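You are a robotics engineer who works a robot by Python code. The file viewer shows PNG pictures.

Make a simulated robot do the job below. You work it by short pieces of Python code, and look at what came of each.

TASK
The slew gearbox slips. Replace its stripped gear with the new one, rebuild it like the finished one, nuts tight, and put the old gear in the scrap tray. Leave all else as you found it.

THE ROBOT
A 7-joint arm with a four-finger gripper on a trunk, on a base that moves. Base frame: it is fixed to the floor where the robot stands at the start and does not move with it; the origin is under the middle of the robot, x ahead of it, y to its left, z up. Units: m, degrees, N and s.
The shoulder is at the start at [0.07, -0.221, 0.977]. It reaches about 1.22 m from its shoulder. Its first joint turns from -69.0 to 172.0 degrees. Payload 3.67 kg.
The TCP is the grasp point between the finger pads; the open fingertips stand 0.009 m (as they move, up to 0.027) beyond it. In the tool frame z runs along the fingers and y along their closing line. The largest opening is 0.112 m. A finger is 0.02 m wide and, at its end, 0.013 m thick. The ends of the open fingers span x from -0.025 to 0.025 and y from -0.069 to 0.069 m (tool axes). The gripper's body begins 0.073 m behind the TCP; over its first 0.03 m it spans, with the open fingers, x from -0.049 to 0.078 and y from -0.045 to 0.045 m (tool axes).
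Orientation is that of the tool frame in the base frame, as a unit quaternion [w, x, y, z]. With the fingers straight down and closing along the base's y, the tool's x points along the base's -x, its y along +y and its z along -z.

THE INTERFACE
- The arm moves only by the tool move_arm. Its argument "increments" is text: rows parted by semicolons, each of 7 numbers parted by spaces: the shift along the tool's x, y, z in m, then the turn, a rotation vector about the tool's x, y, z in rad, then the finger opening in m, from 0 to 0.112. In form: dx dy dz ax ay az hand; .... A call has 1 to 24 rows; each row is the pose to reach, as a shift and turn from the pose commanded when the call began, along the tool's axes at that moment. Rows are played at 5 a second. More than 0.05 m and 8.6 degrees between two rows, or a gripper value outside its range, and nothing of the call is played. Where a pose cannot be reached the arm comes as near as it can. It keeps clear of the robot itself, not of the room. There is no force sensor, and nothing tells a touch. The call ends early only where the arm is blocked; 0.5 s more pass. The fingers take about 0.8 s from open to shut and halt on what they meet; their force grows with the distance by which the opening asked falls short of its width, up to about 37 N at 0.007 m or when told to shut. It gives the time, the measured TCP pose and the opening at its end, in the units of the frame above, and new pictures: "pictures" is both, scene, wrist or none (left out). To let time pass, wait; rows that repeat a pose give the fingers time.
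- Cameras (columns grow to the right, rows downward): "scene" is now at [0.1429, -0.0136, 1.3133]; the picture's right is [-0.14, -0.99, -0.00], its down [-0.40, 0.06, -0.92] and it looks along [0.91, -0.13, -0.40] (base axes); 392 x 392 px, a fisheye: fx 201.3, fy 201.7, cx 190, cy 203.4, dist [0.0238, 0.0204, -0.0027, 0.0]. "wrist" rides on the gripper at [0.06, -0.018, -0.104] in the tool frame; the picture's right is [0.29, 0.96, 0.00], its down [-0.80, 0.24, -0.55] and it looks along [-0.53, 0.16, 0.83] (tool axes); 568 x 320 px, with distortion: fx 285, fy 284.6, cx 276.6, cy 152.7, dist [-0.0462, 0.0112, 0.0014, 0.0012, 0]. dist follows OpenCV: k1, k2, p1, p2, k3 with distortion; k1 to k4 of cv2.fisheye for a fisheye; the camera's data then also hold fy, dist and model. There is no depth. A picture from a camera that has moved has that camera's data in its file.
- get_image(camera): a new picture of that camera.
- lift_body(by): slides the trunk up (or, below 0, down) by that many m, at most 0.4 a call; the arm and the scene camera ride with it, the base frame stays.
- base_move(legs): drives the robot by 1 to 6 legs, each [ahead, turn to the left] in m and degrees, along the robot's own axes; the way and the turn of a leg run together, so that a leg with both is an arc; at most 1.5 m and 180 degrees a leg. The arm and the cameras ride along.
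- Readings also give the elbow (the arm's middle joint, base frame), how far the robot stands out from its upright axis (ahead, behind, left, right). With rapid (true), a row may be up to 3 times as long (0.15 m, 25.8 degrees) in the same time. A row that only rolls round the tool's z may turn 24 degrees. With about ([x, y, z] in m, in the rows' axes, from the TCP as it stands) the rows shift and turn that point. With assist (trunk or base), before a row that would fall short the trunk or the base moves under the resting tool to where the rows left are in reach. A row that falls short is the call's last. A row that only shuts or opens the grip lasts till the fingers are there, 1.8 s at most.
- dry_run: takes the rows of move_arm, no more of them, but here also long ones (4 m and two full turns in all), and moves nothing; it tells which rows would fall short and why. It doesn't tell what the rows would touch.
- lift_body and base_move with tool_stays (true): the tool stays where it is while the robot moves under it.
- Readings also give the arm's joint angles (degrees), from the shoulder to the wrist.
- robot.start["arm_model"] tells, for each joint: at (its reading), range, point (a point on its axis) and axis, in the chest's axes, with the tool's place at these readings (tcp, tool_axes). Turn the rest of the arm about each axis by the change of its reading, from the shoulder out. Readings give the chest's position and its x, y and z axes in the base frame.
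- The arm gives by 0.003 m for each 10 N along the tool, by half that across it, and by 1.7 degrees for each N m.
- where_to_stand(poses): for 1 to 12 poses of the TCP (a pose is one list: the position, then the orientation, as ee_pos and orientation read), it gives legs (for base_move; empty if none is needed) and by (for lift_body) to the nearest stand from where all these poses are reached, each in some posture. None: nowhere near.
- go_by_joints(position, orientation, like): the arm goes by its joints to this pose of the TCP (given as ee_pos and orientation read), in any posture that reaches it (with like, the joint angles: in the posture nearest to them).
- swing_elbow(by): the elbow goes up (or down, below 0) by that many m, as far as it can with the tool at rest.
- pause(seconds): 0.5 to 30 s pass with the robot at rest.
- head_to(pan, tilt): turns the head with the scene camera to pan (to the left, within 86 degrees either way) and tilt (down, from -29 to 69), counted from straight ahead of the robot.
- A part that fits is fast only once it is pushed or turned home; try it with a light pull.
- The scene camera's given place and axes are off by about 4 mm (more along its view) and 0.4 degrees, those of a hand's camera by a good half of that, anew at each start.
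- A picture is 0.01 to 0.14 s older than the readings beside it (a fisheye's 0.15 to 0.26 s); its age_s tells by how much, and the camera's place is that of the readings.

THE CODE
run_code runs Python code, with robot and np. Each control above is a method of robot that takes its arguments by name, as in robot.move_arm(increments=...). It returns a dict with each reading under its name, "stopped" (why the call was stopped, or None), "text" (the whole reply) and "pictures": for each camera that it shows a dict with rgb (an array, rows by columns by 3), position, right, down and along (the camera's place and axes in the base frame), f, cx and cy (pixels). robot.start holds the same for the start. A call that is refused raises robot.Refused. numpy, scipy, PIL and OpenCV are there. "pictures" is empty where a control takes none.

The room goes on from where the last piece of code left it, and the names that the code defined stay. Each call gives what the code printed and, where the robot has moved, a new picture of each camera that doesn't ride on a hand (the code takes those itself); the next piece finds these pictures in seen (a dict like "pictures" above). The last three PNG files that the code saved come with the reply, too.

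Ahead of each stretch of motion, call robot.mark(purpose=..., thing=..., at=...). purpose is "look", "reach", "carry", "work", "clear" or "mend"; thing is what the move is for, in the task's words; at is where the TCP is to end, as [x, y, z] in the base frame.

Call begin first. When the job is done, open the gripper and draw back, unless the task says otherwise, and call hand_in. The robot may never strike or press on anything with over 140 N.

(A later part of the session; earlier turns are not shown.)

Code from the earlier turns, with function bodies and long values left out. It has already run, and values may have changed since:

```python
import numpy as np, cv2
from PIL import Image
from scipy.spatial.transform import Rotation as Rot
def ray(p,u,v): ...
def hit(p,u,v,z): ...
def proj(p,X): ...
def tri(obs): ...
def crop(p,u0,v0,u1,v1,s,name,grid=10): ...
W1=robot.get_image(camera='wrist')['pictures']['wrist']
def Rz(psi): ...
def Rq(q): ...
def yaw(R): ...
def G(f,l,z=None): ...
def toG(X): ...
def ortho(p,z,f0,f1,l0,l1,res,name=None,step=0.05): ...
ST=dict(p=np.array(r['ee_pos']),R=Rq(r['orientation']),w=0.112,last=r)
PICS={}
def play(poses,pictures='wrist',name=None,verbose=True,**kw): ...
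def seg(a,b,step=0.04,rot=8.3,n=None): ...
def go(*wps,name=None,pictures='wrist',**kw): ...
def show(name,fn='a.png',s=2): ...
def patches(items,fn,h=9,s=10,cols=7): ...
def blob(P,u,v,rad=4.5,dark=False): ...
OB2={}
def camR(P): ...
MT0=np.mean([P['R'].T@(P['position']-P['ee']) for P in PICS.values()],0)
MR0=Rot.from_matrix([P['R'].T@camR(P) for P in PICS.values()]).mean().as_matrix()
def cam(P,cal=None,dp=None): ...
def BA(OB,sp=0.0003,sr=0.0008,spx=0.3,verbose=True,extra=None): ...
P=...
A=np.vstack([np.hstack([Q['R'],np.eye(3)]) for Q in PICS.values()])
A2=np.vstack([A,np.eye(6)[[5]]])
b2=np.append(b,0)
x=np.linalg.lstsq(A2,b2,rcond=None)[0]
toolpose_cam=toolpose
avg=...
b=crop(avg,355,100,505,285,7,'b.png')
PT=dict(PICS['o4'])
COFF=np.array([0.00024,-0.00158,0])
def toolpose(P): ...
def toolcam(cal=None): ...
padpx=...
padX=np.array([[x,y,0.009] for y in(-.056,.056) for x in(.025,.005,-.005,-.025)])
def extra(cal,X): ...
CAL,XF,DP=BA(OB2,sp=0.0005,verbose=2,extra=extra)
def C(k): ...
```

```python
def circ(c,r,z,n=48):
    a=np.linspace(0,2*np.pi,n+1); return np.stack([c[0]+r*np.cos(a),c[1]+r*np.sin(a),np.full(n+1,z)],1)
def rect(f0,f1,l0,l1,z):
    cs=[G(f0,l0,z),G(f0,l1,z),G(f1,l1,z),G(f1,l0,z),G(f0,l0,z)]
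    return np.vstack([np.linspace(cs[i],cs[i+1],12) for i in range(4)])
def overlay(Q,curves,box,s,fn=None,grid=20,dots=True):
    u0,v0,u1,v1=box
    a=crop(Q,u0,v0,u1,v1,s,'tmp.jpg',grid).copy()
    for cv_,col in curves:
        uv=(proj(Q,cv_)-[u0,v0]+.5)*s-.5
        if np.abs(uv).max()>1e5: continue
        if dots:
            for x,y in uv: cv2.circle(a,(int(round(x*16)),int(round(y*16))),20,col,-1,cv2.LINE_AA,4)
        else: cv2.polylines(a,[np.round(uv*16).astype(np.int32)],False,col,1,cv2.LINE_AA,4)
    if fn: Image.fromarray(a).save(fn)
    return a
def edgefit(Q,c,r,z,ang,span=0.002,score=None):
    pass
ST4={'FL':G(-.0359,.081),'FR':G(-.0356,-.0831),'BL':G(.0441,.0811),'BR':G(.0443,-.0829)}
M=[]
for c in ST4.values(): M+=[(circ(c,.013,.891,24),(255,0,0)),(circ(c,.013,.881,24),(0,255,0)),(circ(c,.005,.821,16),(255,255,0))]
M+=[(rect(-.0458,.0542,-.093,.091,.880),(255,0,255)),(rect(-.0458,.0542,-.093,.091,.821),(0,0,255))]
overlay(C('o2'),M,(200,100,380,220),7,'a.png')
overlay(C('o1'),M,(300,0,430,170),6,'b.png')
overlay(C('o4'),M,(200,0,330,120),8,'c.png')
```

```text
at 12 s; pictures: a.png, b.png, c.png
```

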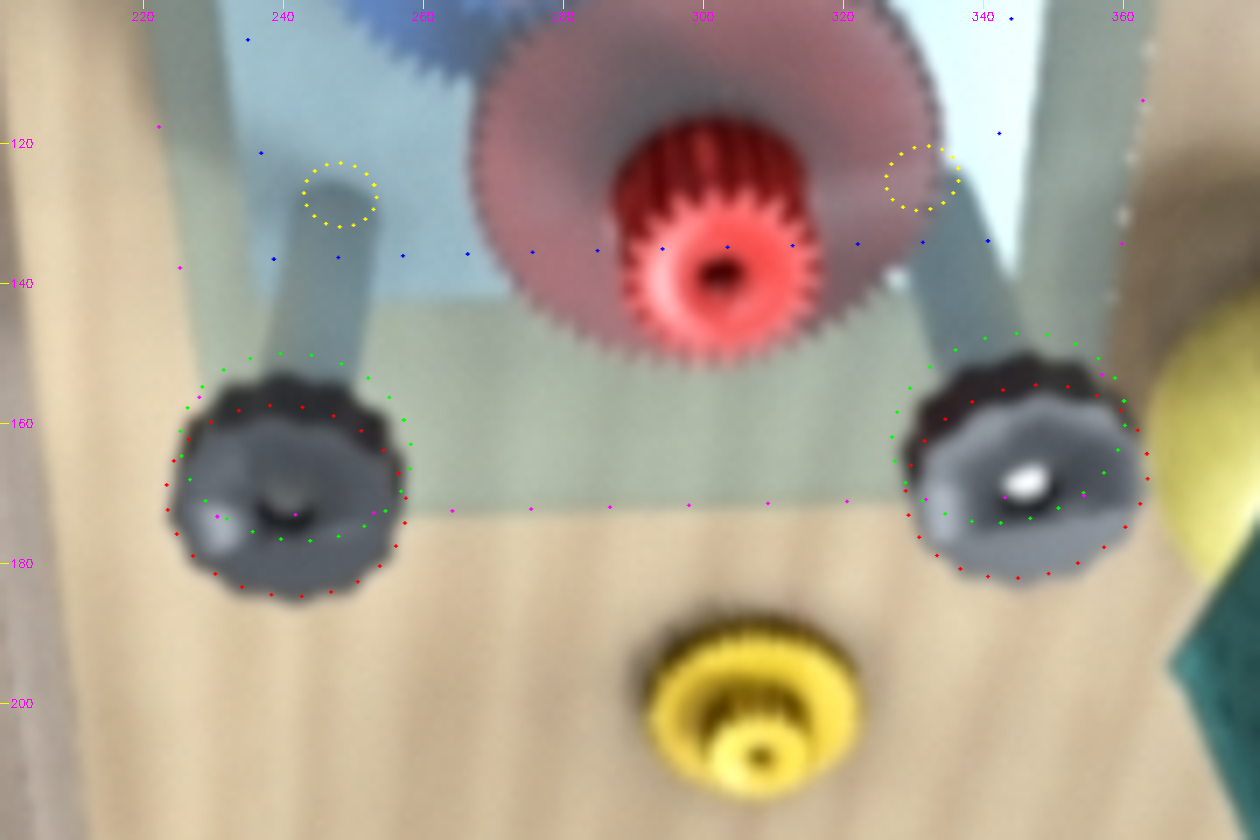

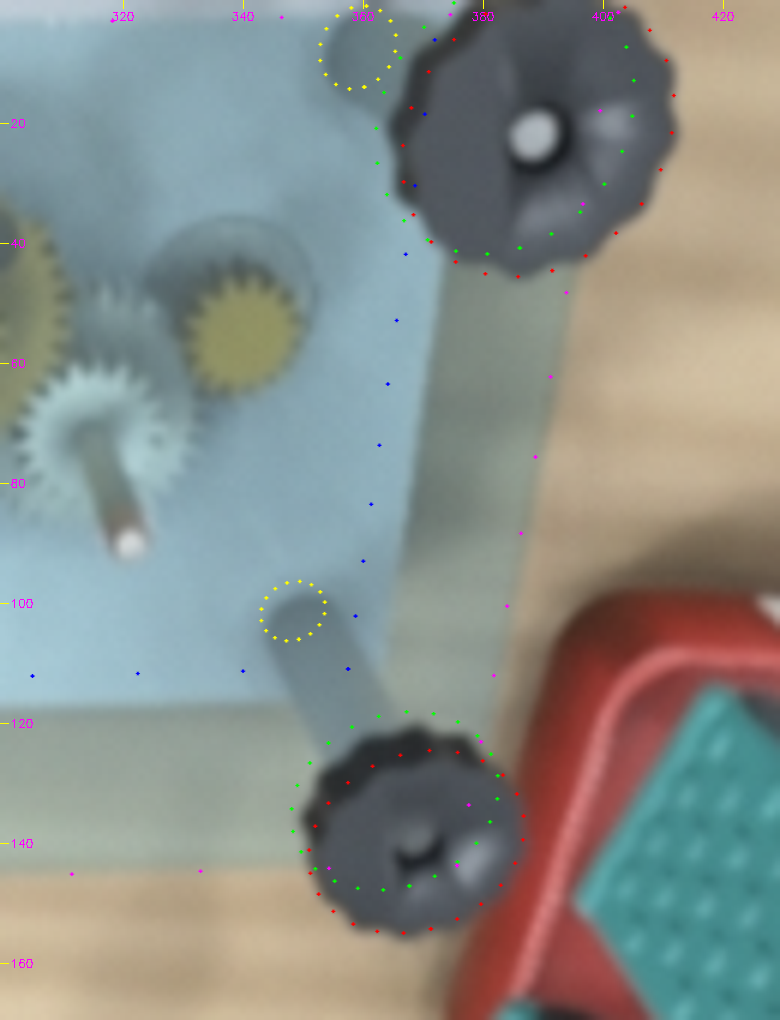

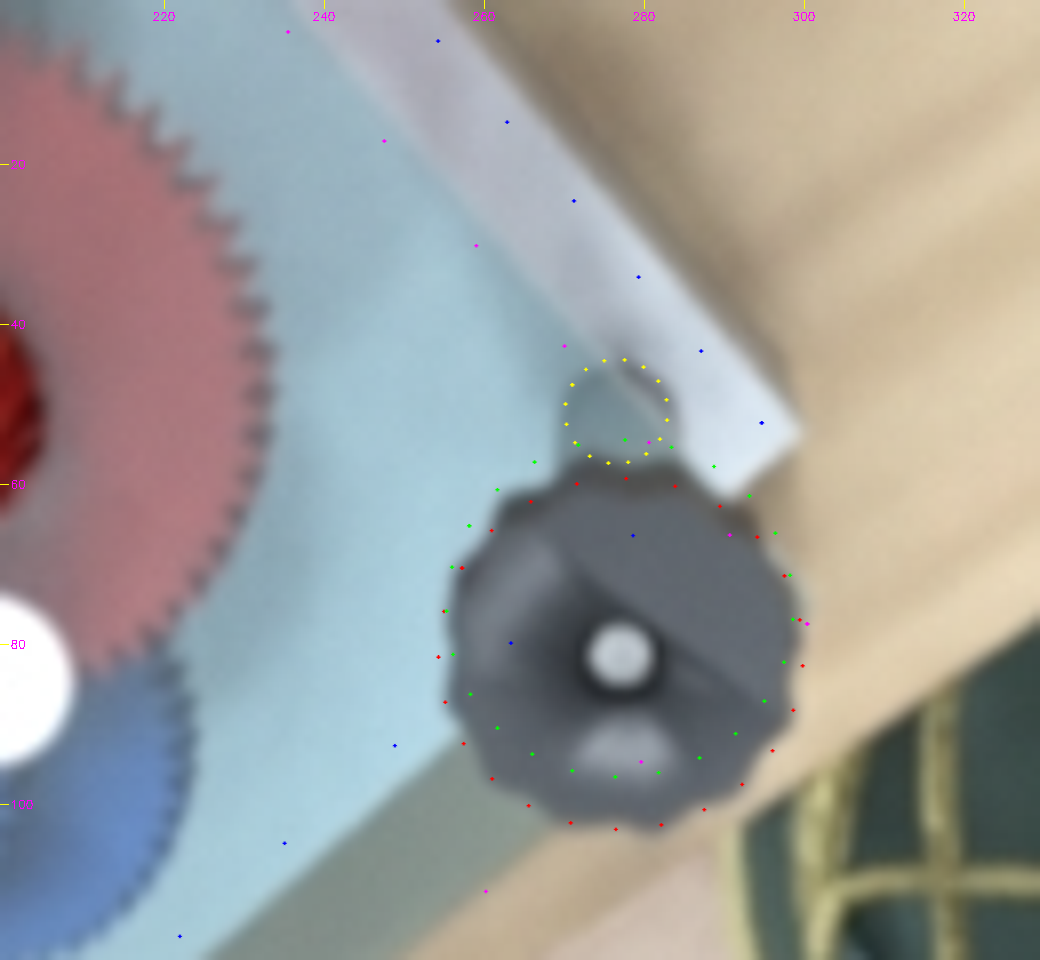

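```python
def hitp(Q,u,v,n,d0):
    d=ray(Q,u,v);o=Q['position'];n=np.array(n,float)
    return o+d*(d0-o@n)/(d@n)
TC=toolcam()
print('right near');
for uv in[(417.8,112.8),(421,113.5),(425,115),(431,116),(440,120.5),(445.5,124),(449,130),(451,135),(470,154),(493,175),(478,178),(488,180)]: print(uv,hitp(TC,*uv,[1,0,0],.025)*1000)
print('left near')
for uv in[(155.4,36.3),(150,34),(147,33),(140,30),(131,29),(121,28),(117,30),(112,36),(88,46),(60,57),(86,74),(72,69)]: print(uv,hitp(TC,*uv,[1,0,0],.025)*1000)
print('right far')
for uv in[(385,165.5),(390,167),(397,168.5),(404,173),(409,177),(412,186),(441,233)]: print(uv,hitp(TC,*uv,[1,0,0],-.005)*1000)
def snap(name):
    q=robot.get_image(camera='wrist');P=q['pictures']['wrist'];o=ST['last']
    P['ee']=np.array(o['ee_pos']);P['R']=Rq(o['orientation']);P['w']=o['width'];P['cp']=ST['p'].copy();P['cR']=ST['R'].copy();PICS[name]=P;return P
go(dict(p=[*ST4['FR'],0.930],psi=-280,w=0.042,n=4),name='n1')
show('n1')
```

```text
right near
(417.8, 112.8) [25.     56.22    9.2851]
(421, 113.5) [25.     58.0549  9.6937]
(425, 115) [25.     59.9259  9.3206]
(431, 116) [25.     63.6901 10.5535]
(440, 120.5) [25.     67.0771  8.1112]
(445.5, 124) [25.     68.5132  5.6187]
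(449, 130) [25.     66.4968 -0.7776]
(451, 135) [25.     64.3239 -5.9903]
(470, 154) [ 25.      64.2867 -19.5879]
(493, 175) [ 25.      65.4459 -31.3898]
(478, 178) [ 25.      55.8594 -36.3256]
(488, 180) [ 25.      60.0341 -35.8473]
left near
(155.4, 36.3) [ 25.     -55.6957   8.032 ]
(150, 34) [ 25.     -58.0357   8.9646]
(147, 33) [ 25.     -59.2199   9.1506]
(140, 30) [ 25.     -62.3091  10.4031]
(131, 29) [ 25.     -64.879    8.5476]
(121, 28) [ 25.     -67.5823   6.438 ]
(117, 30) [ 25.     -67.4156   2.9522]
(112, 36) [ 25.     -65.5918  -4.6001]
(88, 46) [ 25.     -65.8758 -18.5715]
(60, 57) [ 25.     -66.4024 -30.6549]
(86, 74) [ 25.     -56.9088 -36.2681]
(72, 69) [ 25.     -60.6166 -35.5454]
right far
(385, 165.5) [-5.     56.3939  9.3837]
(390, 167) [-5.     59.1168  9.1893]
(397, 168.5) [-5.     63.1898  9.5002]
(404, 173) [-5.     66.0898  6.9139]
(409, 177) [-5.     67.8018  4.3734]
(412, 186) [-5.     66.1919 -2.8769]
(441, 233) [ -5.      66.6209 -30.567 ]
t 12.7 G [-36.2 -82.4 930. ] err mm [-0.4  0.9  0. ] deg [ 0.01  0.16 -0.39] w 0.0419 j [152.9, 12.4, 52.2, 126.3, 143.0, 51.9, 150.6]
at 13 s; pictures: scene, a.png
```

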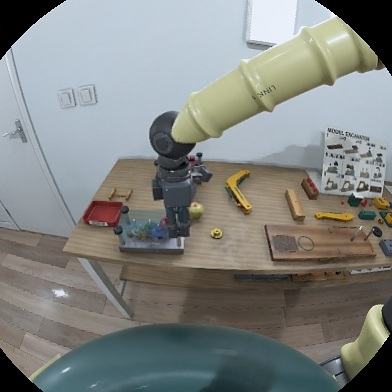

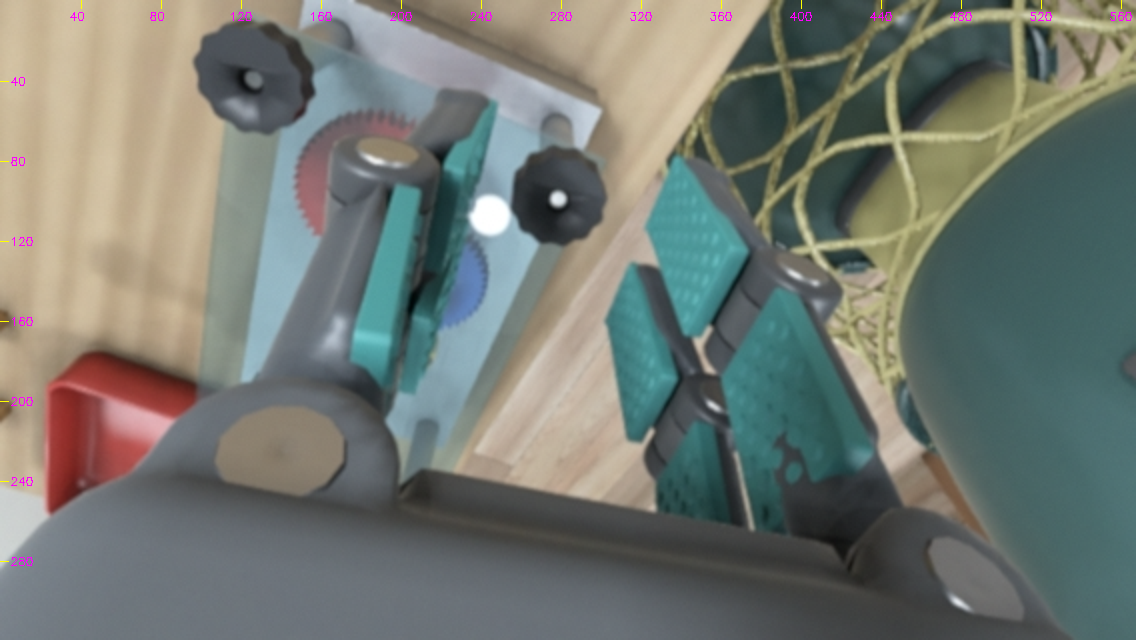

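```python
P=PICS['n1']
crop(P,215,35,375,175,8,'a.png')
for uv,x in[((338,76.5),.025),((322.5,112),.005),((316,131),-.005),((303,158),-.025),((248,50),.025)]: print(hitp(TC,*uv,[1,0,0],x)*1000)
for f in('FR','BR'):
    uv=blob(P,*proj(cam(P),XF[f])[0],rad=6); print(f,uv,proj(cam(P),XF[f])[0],toG(hit(cam(P),*uv,0.890))*1000)
    OB2.setdefault('n1',{})[f]=uv
print(hitp(TC,*OB2['n1']['FR'],[0,0,1],0.040)*1000)
```

```text
[25.     21.715  27.3941]
[ 5.     22.1298 29.1762]
[-5.     22.0747 26.3678]
[-25.      22.2995  29.3334]
[ 25.     -21.6171  26.1592]
FR (np.float64(278.63731386238646), np.float64(98.94630009053162)) [278.0487  98.5507] [-35.9145 -83.2567 890.    ]
BR (np.float64(121.83735475873854), np.float64(43.25658151614686)) [124.4006  43.7263] [ 45.9443 -80.4098 890.    ]
[ 1.0036  0.0219 40.    ]
at 13 s; pictures: a.png
```

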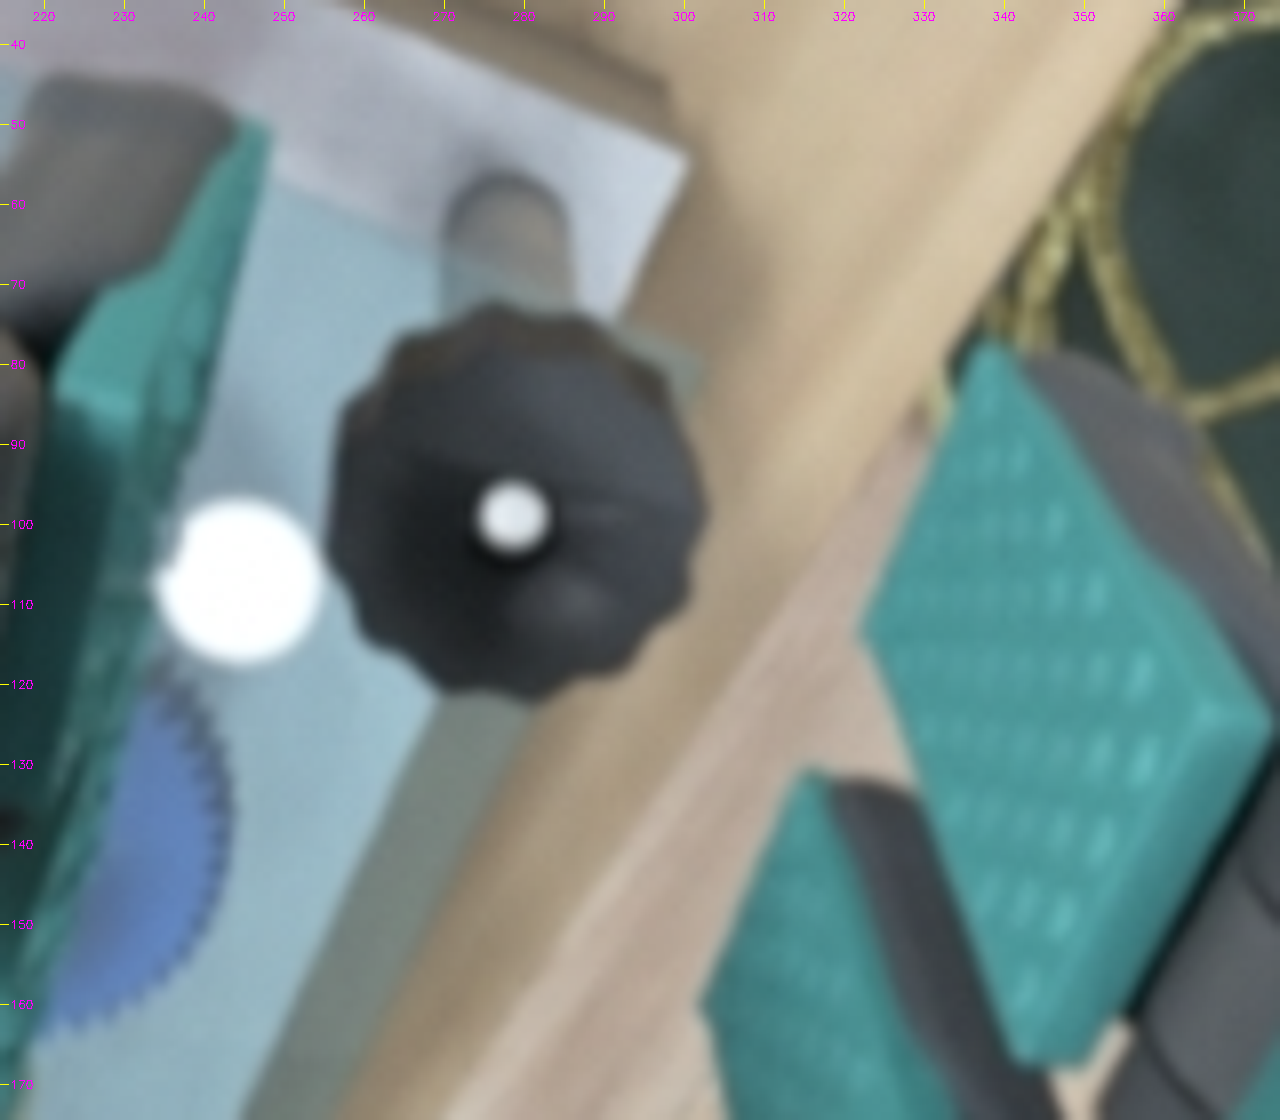

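```python
del OB2['n1']['BR']
TIP=0.027
p=ST['p']+ST['R']@[0.0007,0,0]; p[2]=0.9105
go(dict(p=p,w=0.036,n=2),dict(w=0.012,n=1),name='n2')
robot.mark(purpose='work',thing='front right nut',at=list(p))
go(dict(psi=ST['psi']+47),name='n3')
a=crop(PICS['n2'],100,0,460,240,2,'t.jpg',40);b=crop(PICS['n3'],100,0,460,240,2,'t.jpg',40)
Image.fromarray(np.hstack([a,b])).save('a.png')
ortho(cam(PICS['n3']),0.880,-0.07,0.07,-0.12,0.0,0.0002,'b.png',step=0.01);
```

```text
t 13.9 G [-36.9 -83.3 909.9] err mm [-1.2  0.9 -0.6] deg [ 0.25  0.06 -0.07] w 0.0234 j [152.0, 11.5, 51.1, 127.2, 141.6, 49.5, 151.2]
t 14.7 G [-36.7 -83.3 910. ] err mm [-1.   0.9 -0.5] deg [-0.15 -0.05  0.13] w 0.0234 j [143.1, 17.3, 59.7, 127.3, 130.5, 57.5, 114.6]
at 15 s; pictures: scene, a.png, b.png
```

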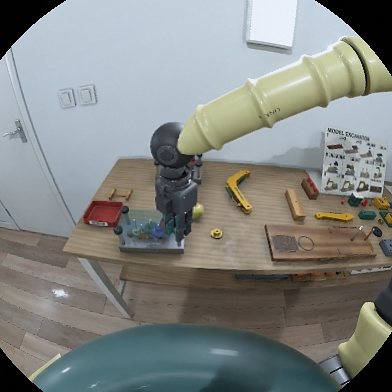

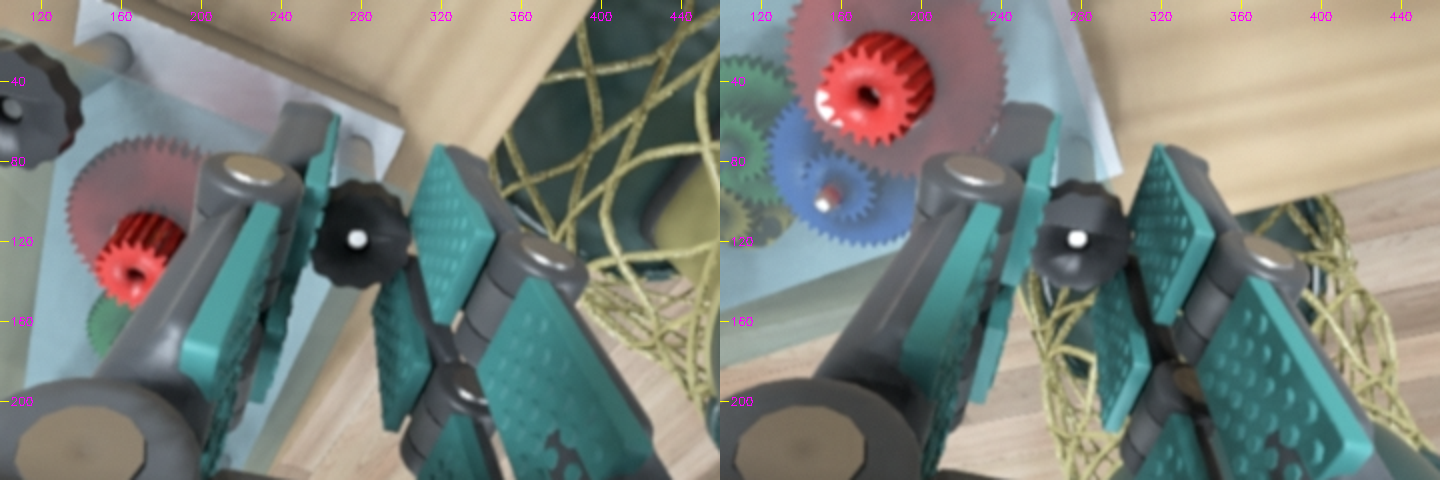

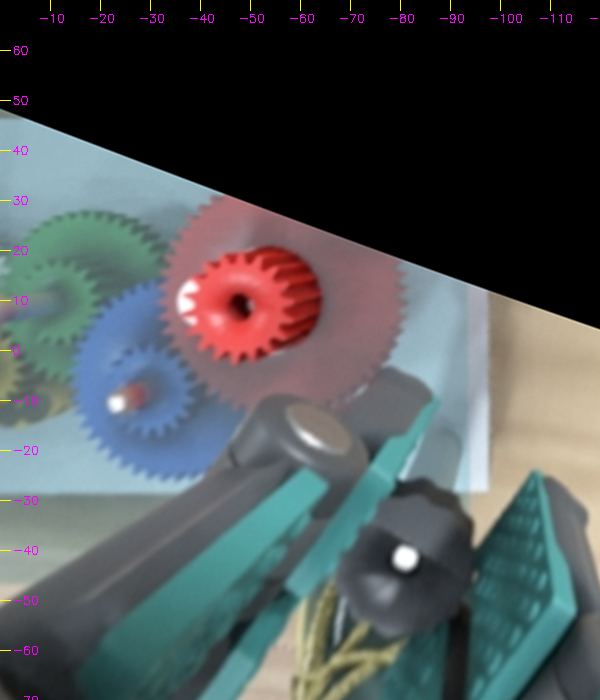

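```python
print([l for l in ST['last']['text'].split('\n') if 'allow' in l])
try:
    go(dict(p=ST['p']+[0,0,0.0015],psi=ST['psi']+258,n=11),name='n4')
except robot.Refused as e:
    print('refused',e)
    go(dict(psi=ST['psi']+258,n=11),name='n4')
print([l for l in ST['last']['text'].split('\n') if 'allow' in l])
a=crop(PICS['n3'],235,70,325,160,7,'t.jpg',10);b=crop(PICS['n4'],235,70,325,160,7,'t.jpg',10)
Image.fromarray(np.hstack([a,b])).save('a.png');show('n4','b.png')
```

```text
["joints allow a turn about the tool's z of: [90.0, -310.0]"]
t 17.4 G [-35.1 -83.4 910.2] err mm [ 0.5  0.3 -1.8] deg [0.11 0.02 0.29] w 0.0234 j [105.9, 25.5, 95.4, 127.3, 108.8, 90.8, -124.4]
["joints allow a turn about the tool's z of: [340.0, -50.0]"]
at 17 s; pictures: scene, a.png, b.png
```

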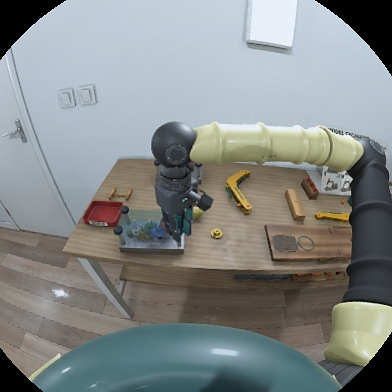

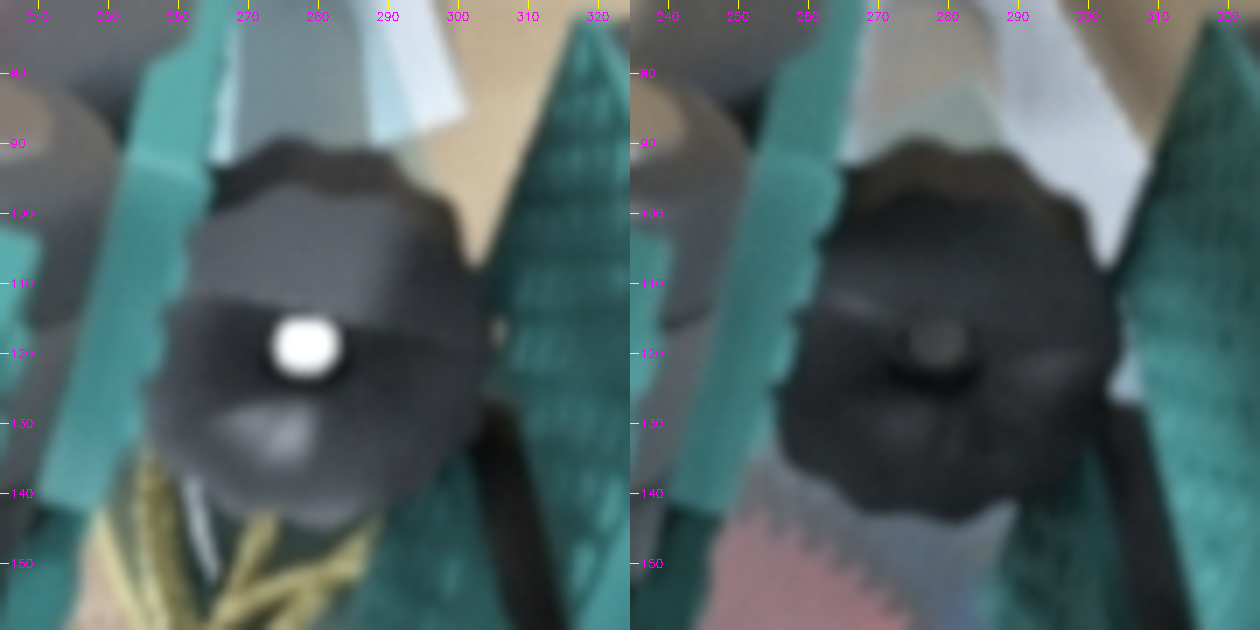

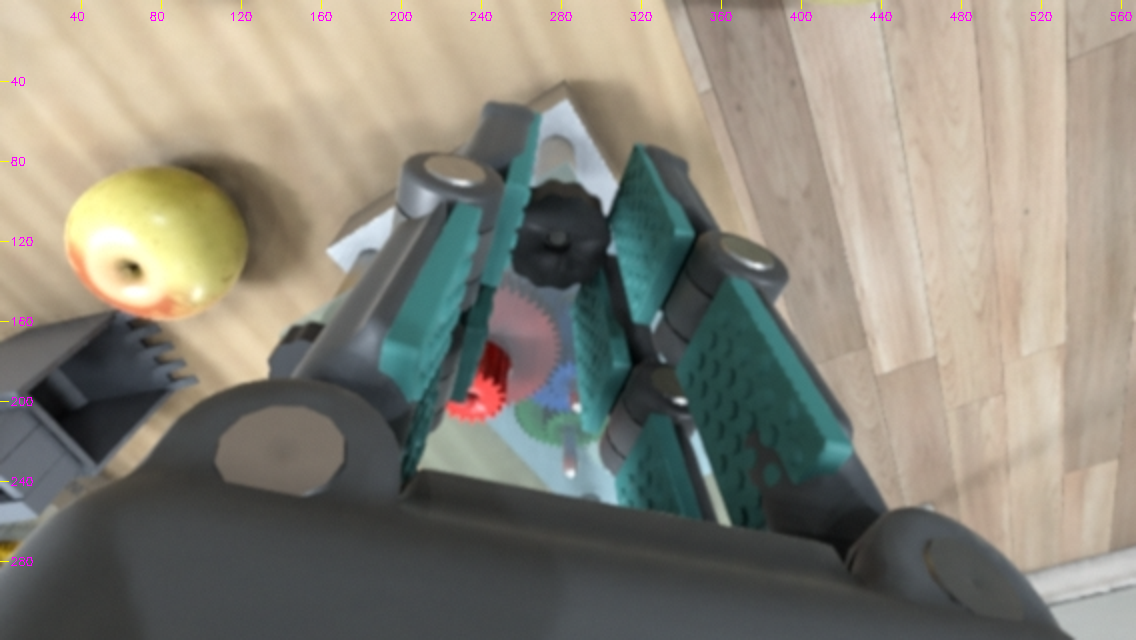

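```python
def roll(dpsi,dz=0):
    return dict(psi=dpsi,n=None)
def stroke_out(c,z0,psi0,psi1,dz,name,wo=0.034):
    n0=int(np.ceil(abs(psi0-ST['psi'])/23.8)); n1=int(np.ceil(abs(psi1-psi0)/23.8))
    go(dict(w=wo,n=1),dict(p=[c[0],c[1],z0],psi=psi0,n=n0),dict(w=0.012,n=1),name=name+'a')
    go(dict(p=[c[0],c[1],z0+dz],psi=psi1,n=n1),name=name+'b')
def cmp(names,box=(235,70,325,160),s=5,fn='a.png'):
    Image.fromarray(np.hstack([crop(PICS[k],*box,s,'t.jpg',10) for k in names])).save(fn)
cFR=ST['p'][:2].copy()
stroke_out(cFR,0.911,-275,55,0.003,'n5')
cmp(['n5a','n5b'],s=7);show('n5b','b.png')
```

```text
t 21.3 G [-35.1 -83.2 910.3] err mm [ 0.5  0.5 -0.7] deg [ 0.17  0.15 -0.19] w 0.0231 j [150.4, 12.8, 52.7, 127.1, 139.5, 51.1, 148.4]
t 24.6 G [-36.  -84.7 911.5] err mm [-0.8 -0.7 -2.5] deg [-0.1  -0.05  0.13] w 0.0231 j [102.7, 25.0, 98.9, 127.2, 107.8, 94.2, -153.2]
at 25 s; pictures: scene, a.png, b.png
```

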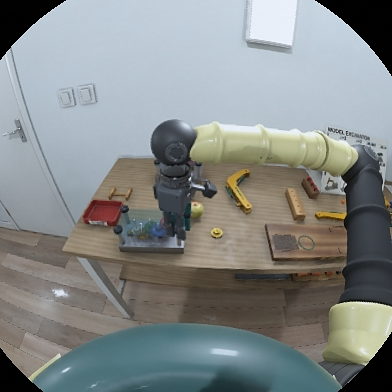

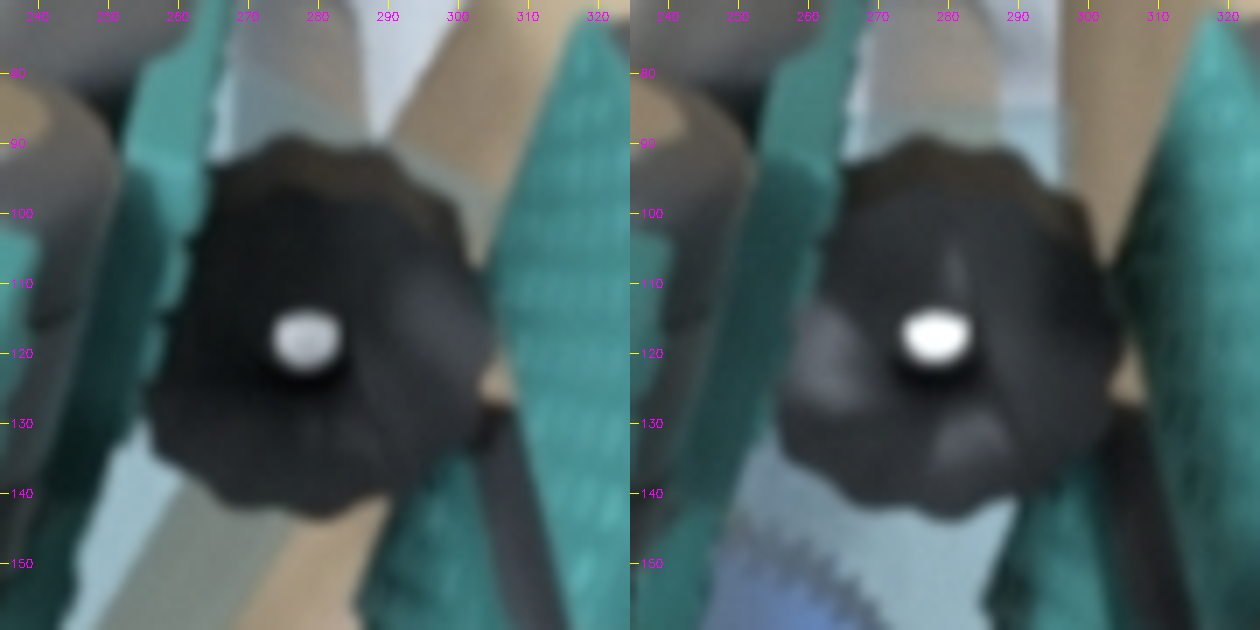

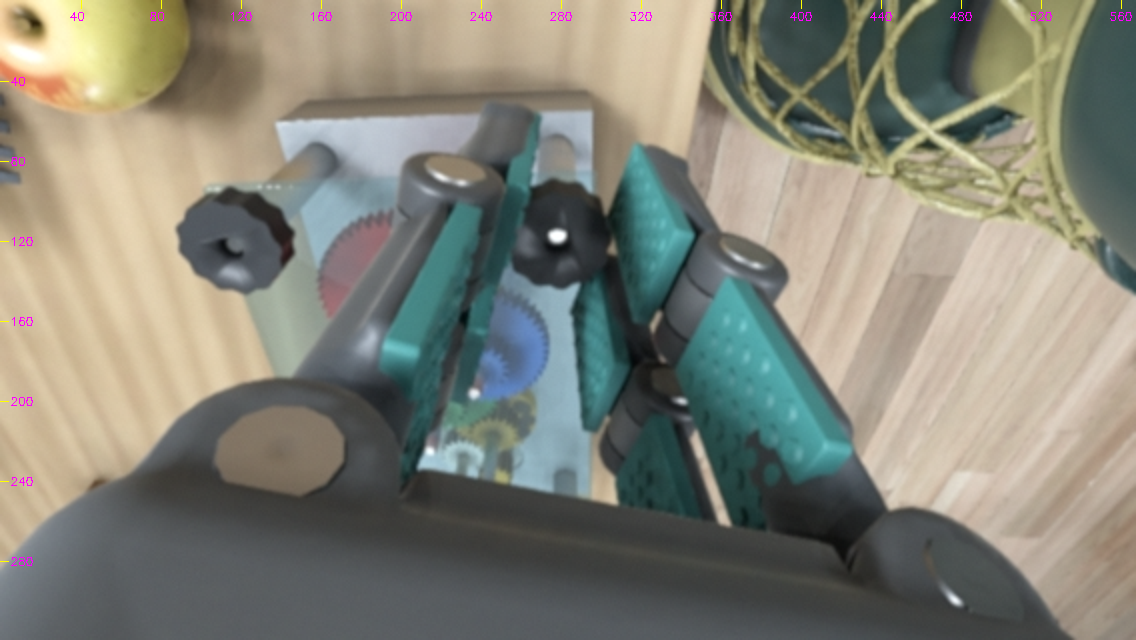

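```python
stroke_out(cFR,0.912,-275,55,0.003,'n6')
cmp(['n5b','n6b'],s=7)
```

```text
t 28.9 G [-36.5 -83.  911.7] err mm [-0.7  1.1 -0.3] deg [ 0.09  0.24 -0.27] w 0.0236 j [149.7, 13.4, 53.6, 127.2, 138.5, 51.8, 149.5]
t 32.1 G [-35.2 -82.4 912.7] err mm [ 0.7  1.3 -2.3] deg [0.1  0.05 0.03] w 0.0236 j [101.7, 25.0, 99.3, 127.3, 107.2, 94.6, -152.9]
at 32 s; pictures: scene, a.png
```

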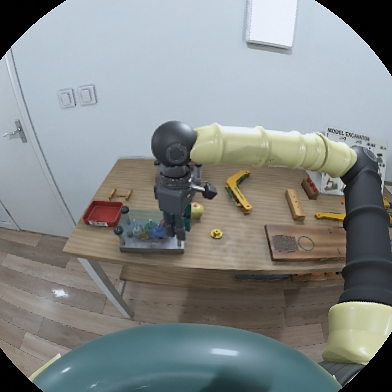

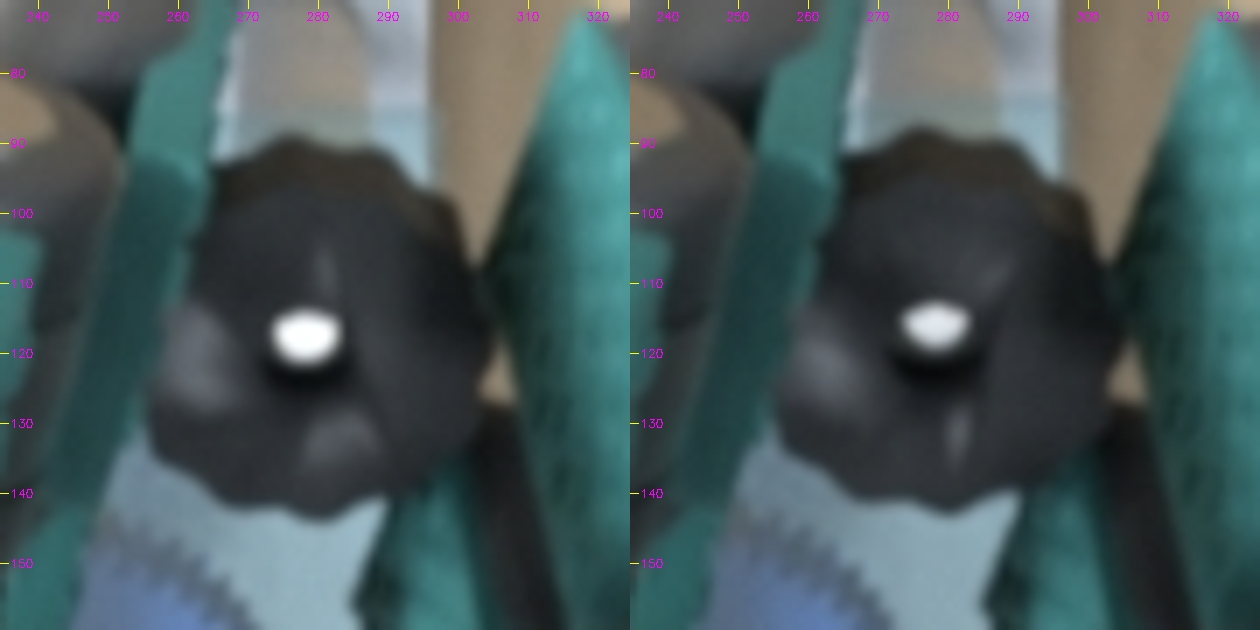

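```python
stroke_out(cFR,0.913,-275,55,0.003,'n7')
cmp(['n6b','n7b'],s=7)
```

```text
t 36.3 G [-35.7 -84.  912.2] err mm [-0.3 -0.1 -0.8] deg [-0.15  0.33 -0.19] w 0.0237 j [149.0, 13.7, 54.3, 127.0, 137.6, 52.8, 150.4]
t 39.6 G [-35.8 -83.6 913.9] err mm [-0.2  0.3 -2.1] deg [-0.05 -0.15 -0.08] w 0.0237 j [101.6, 24.8, 99.9, 127.2, 107.3, 95.2, -152.7]
at 40 s; pictures: scene, a.png
```

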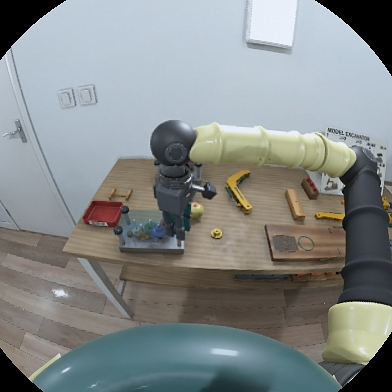

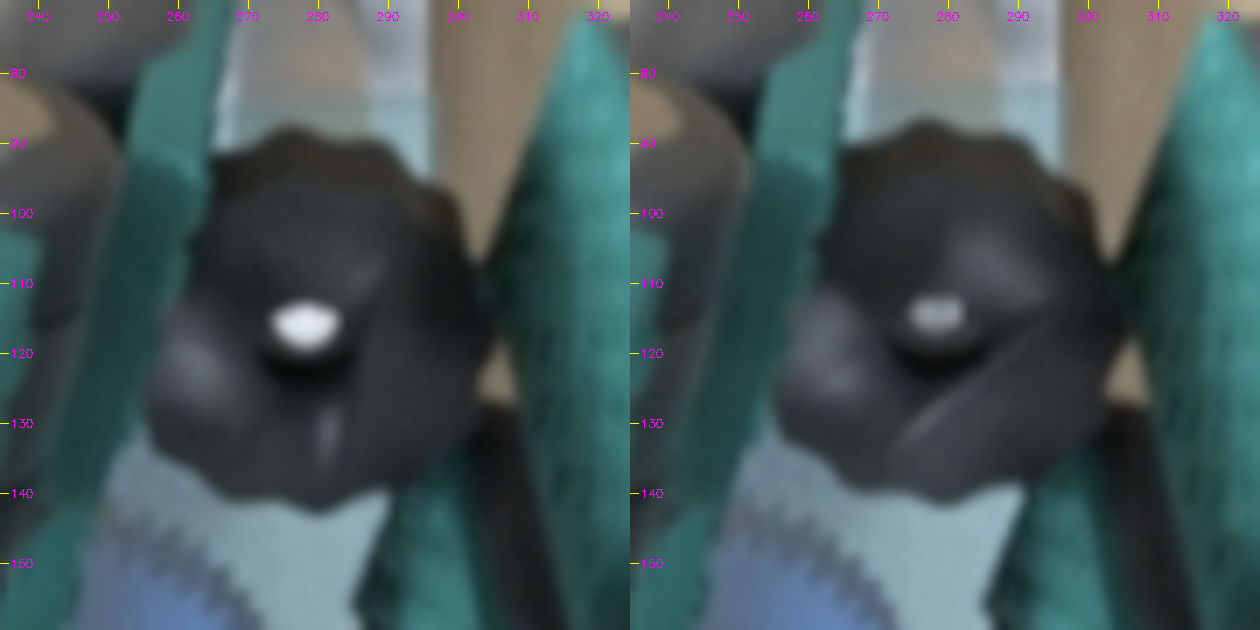

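```python
def cmp2(rows,box=(250,80,310,150),s=5,fn='a.png',gamma=0.7):
    a=np.vstack([np.hstack([crop(PICS[k],*box,s,'t.jpg',10) for k in names]) for names in rows])
    Image.fromarray((255*(a/255.)**gamma).astype(np.uint8)).save(fn)
cmp2([['n2','n5a','n6a','n7a'],['n4','n5b','n6b','n7b']])
# hand height from the other nut's stud / base corner
for k in('n5b','n6b','n7b'):
    P=PICS[k]; print(k,blob(P,236.5,196,4),blob(P,214.5,225,4),toolpose(P)[0][2])
for k in('n2','n5a','n6a','n7a'): print(k,toolpose(PICS[k])[0][2])
```

```text
n5b (np.float64(236.7164014528809), np.float64(196.42486695463086)) (np.float64(214.57585069039393), np.float64(225.489558282506)) 0.911309606465561
n6b (np.float64(237.15774310717723), np.float64(194.87777481448467)) (np.float64(215.20976833060837), np.float64(223.8399047958932)) 0.9128485809881026
n7b (np.float64(233.1296483169996), np.float64(198.0927645292376)) (np.float64(215.3567244590024), np.float64(221.95745827508182)) 0.9137243373190018
n2 0.9103263531013557
n5a 0.9106587338465052
n6a 0.9120078673801568
n7a 0.9130541770347733
at 40 s; pictures: a.png
```

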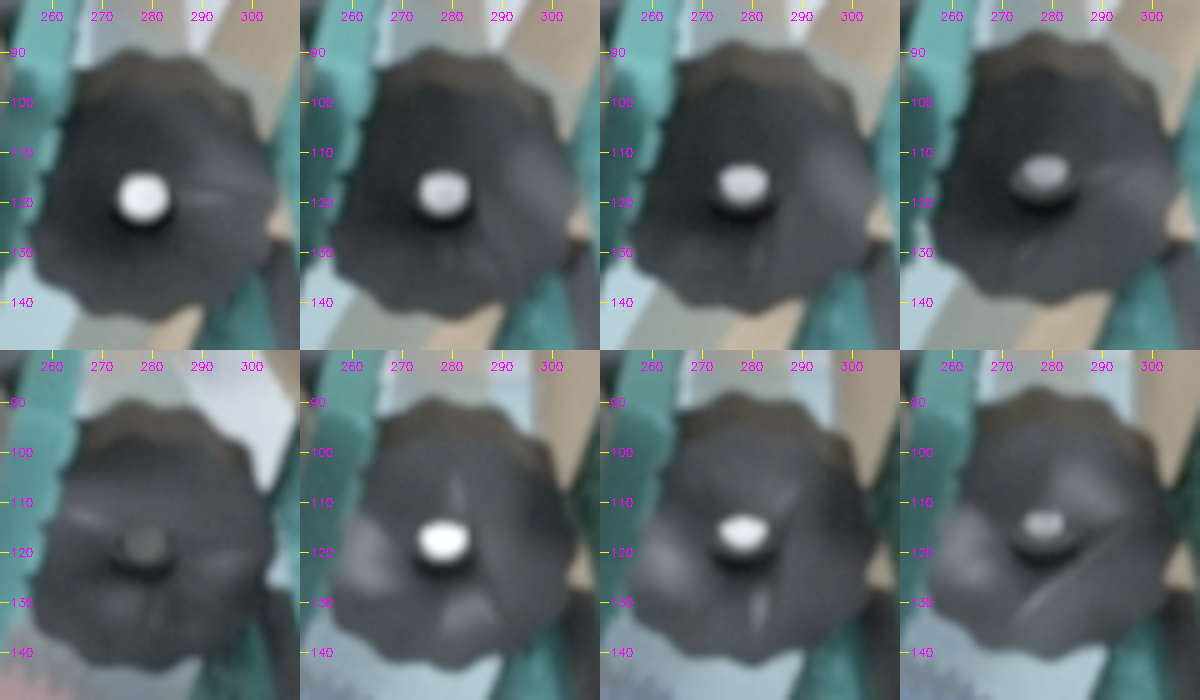

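```python
def track(Pa,Pb,u,v,h=10):
    a=cv2.cvtColor(Pa['rgb'],cv2.COLOR_RGB2GRAY).astype(np.float32);b=cv2.cvtColor(Pb['rgb'],cv2.COLOR_RGB2GRAY).astype(np.float32)
    u,v=int(round(u)),int(round(v))
    T=a[v-h:v+h+1,u-h:u+h+1]
    Wm=np.array([[1,0,u-h],[0,1,v-h]],np.float32)
    try:
        cc,Wm=cv2.findTransformECC(T,b,Wm,cv2.MOTION_TRANSLATION,(3,100,1e-5),None,1)
    except cv2.error: return np.array([np.nan]*3)
    return np.array([Wm[0,2]-(u-h),Wm[1,2]-(v-h),cc])
show('n5a','a.png')
for k in('n6a','n7a'):
    print(k)
    for nm,uv in dict(nutTop=(278,92),nutBot=(272,139),stud=(278,118),basec=(300,62),red=(165,128),pad=(318,78),padL=(260,60)).items(): print(' ',nm,track(PICS['n5a'],PICS[k],*uv,h=8).round(2))
for k in('n6b','n7b'):
    print(k)
    for nm,uv in dict(nutTop=(278,92),nutBot=(272,139),stud=(278,118),basec=(294,52),basec2=(140,58),BR=(117,122),pad=(318,78),padL=(260,60),W=(215,225)).items(): print(' ',nm,track(PICS['n5b'],PICS[k],*uv,h=8).round(2))
cmp2([['n5a','n7a'],['n5b','n7b']],box=(258,100,298,140),s=14,fn='b.png',gamma=0.5)
```

```text
n6a
  nutTop [ 0.09 -1.24  1.  ]
  nutBot [ 0.09 -1.05  1.  ]
  stud [ 0.1  -1.7   0.99]
  basec [ 0.14 -1.35  1.  ]
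  red [ 0.63 -2.08  1.  ]
  pad [0.1  0.03 1.  ]
  padL [ 0.01 -0.05  1.  ]
n7a
  nutTop [ 0.73 -3.04  1.  ]
  nutBot [-0.44 -2.96  1.  ]
  stud [ 0.45 -3.84  0.97]
  basec [-0.22 -2.63  1.  ]
  red [nan nan nan]
  pad [0.7  0.17 0.99]
  padL [-0.77 -0.4   0.98]
n6b
  nutTop [ 0.02 -1.21  1.  ]
  nutBot [ 0.34 -0.91  0.99]
  stud [-0.02 -1.58  0.99]
  basec [-0.05 -1.53  0.99]
  basec2 [ 0.   -0.87  0.99]
  BR [ 0.59 -0.92  1.  ]
  pad [0.23 0.01 1.  ]
  padL [-0.86 -0.33  0.97]
  W [ 0.55 -1.72  0.99]
n7b
  nutTop [ 0.65 -2.2   1.  ]
  nutBot [-0.82 -2.33  0.99]
  stud [ 0.17 -3.01  0.89]
  basec [-0.13 -2.32  0.99]
  basec2 [ 1.3  -2.07  0.99]
  BR [nan nan nan]
  pad [0.42 0.05 0.99]
  padL [-1.35 -0.48  0.95]
  W [ 0.76 -3.39  0.98]
at 40 s; pictures: a.png, b.png
```

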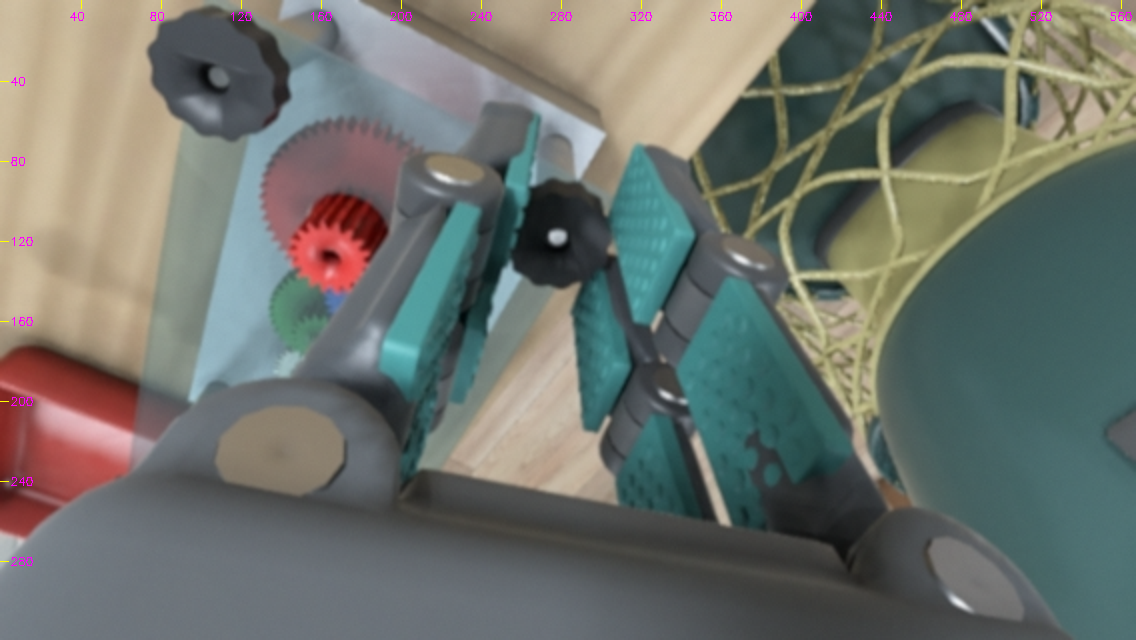

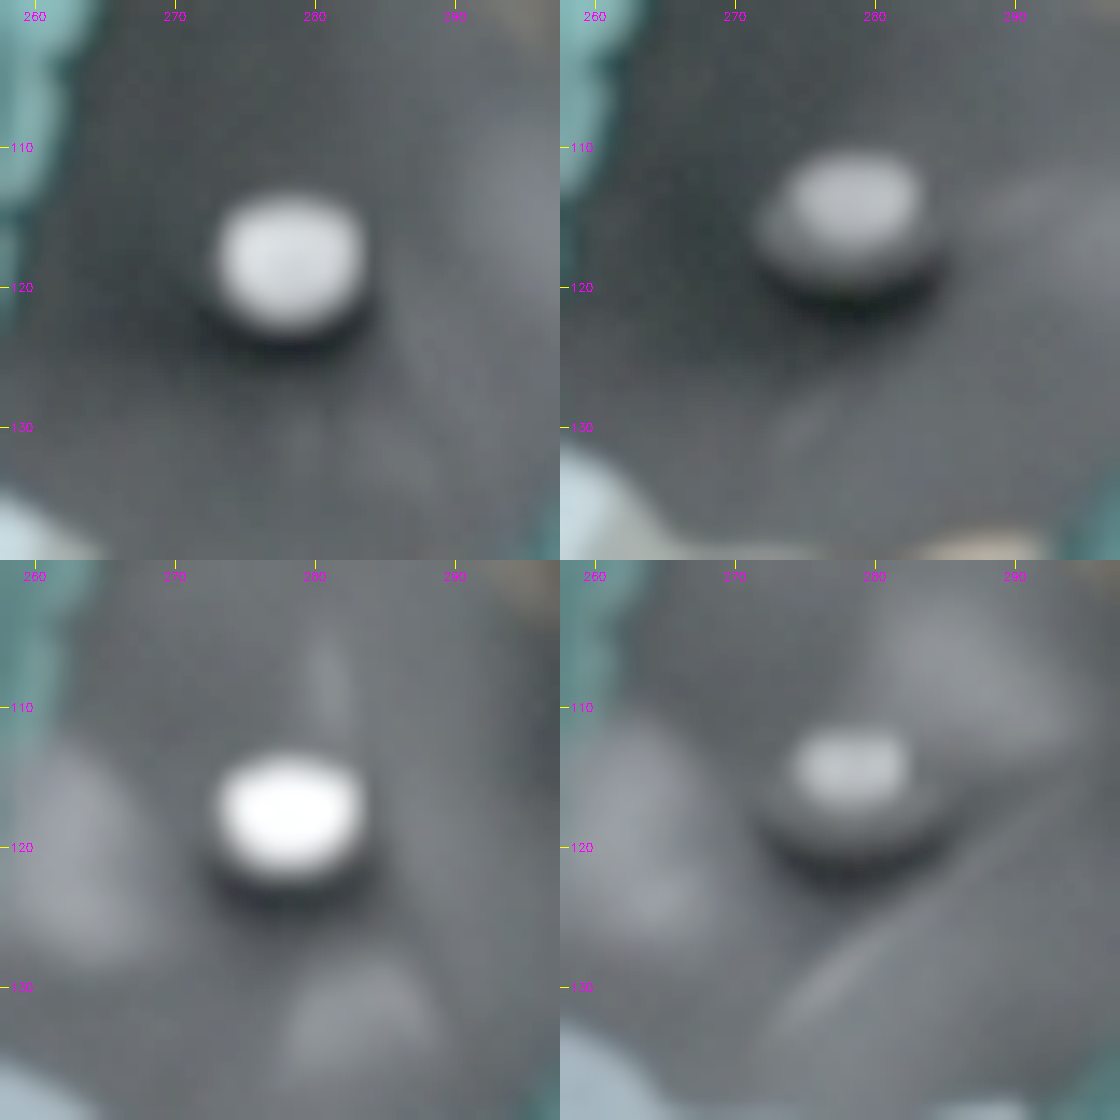

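```python
cFR=cFR+0.0011*np.array([-0.34,-0.94])
stroke_out(cFR,0.9135,-275,55,0.0028,'n8')
cmp2([['n7a','n8a'],['n7b','n8b']],box=(245,75,315,150),s=7,gamma=0.6)
```

```text
t 43.8 G [-35.5 -83.6 913.4] err mm [ 0.4  1.2 -0.1] deg [ 0.01  0.16 -0.27] w 0.0231 j [148.3, 14.7, 55.0, 127.1, 136.6, 53.4, 151.2]
t 47.1 G [-35.7 -85.8 915.7] err mm [-0.4 -0.8 -0.6] deg [0.05 0.15 0.28] w 0.0231 j [101.4, 24.9, 100.4, 127.0, 107.7, 95.6, -153.2]
at 47 s; pictures: scene, a.png
```

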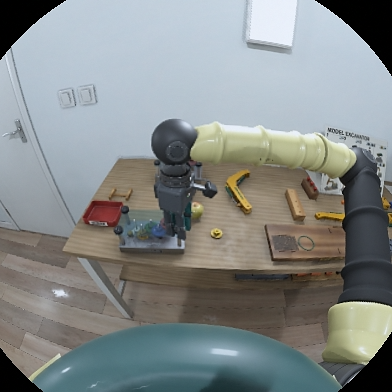

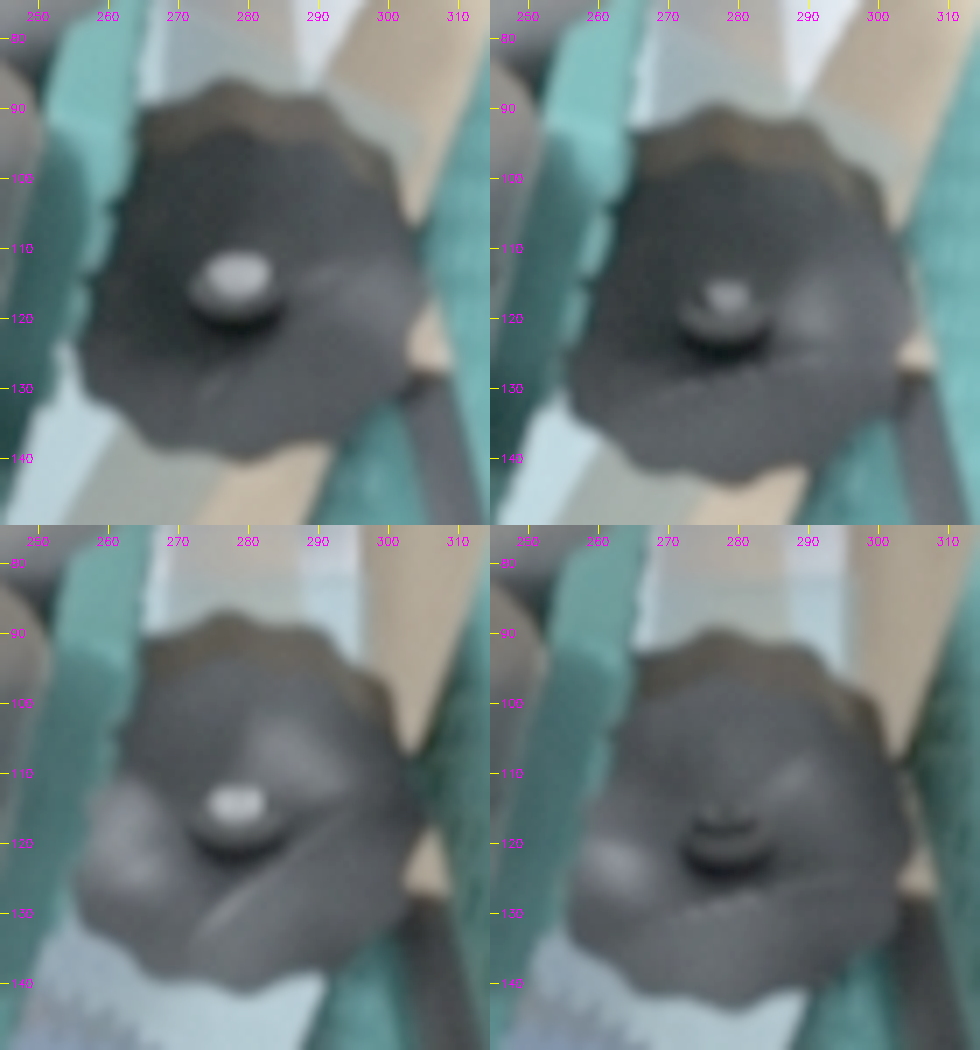

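```python
robot.mark(purpose='carry',thing='front right nut',at=list(G(-0.06,-0.14,0.83)))
o=go(dict(p=ST['p']+[0,0,0.004],n=1),name='n9')
if o['ee_pos'][2]>ST['p'][2]-0.002:
    go(dict(p=ST['p']+[0,0,0.018],n=2),name='n10')
    show('n10')
else: show('n9')
```

```text
t 47.6 G [-36.1 -84.5 919.7] err mm [-0.4  0.5 -0.6] deg [0.2  0.11 0.13] w 0.0231 j [101.7, 24.9, 100.6, 126.8, 108.1, 95.7, -153.0]
t 48.4 G [-34.8 -83.9 938.6] err mm [1.  0.7 0.3] deg [ 0.15  0.21 -0.08] w 0.0231 j [103.0, 24.9, 101.5, 126.1, 109.8, 96.4, -153.4]
at 48 s; pictures: scene, a.png
```

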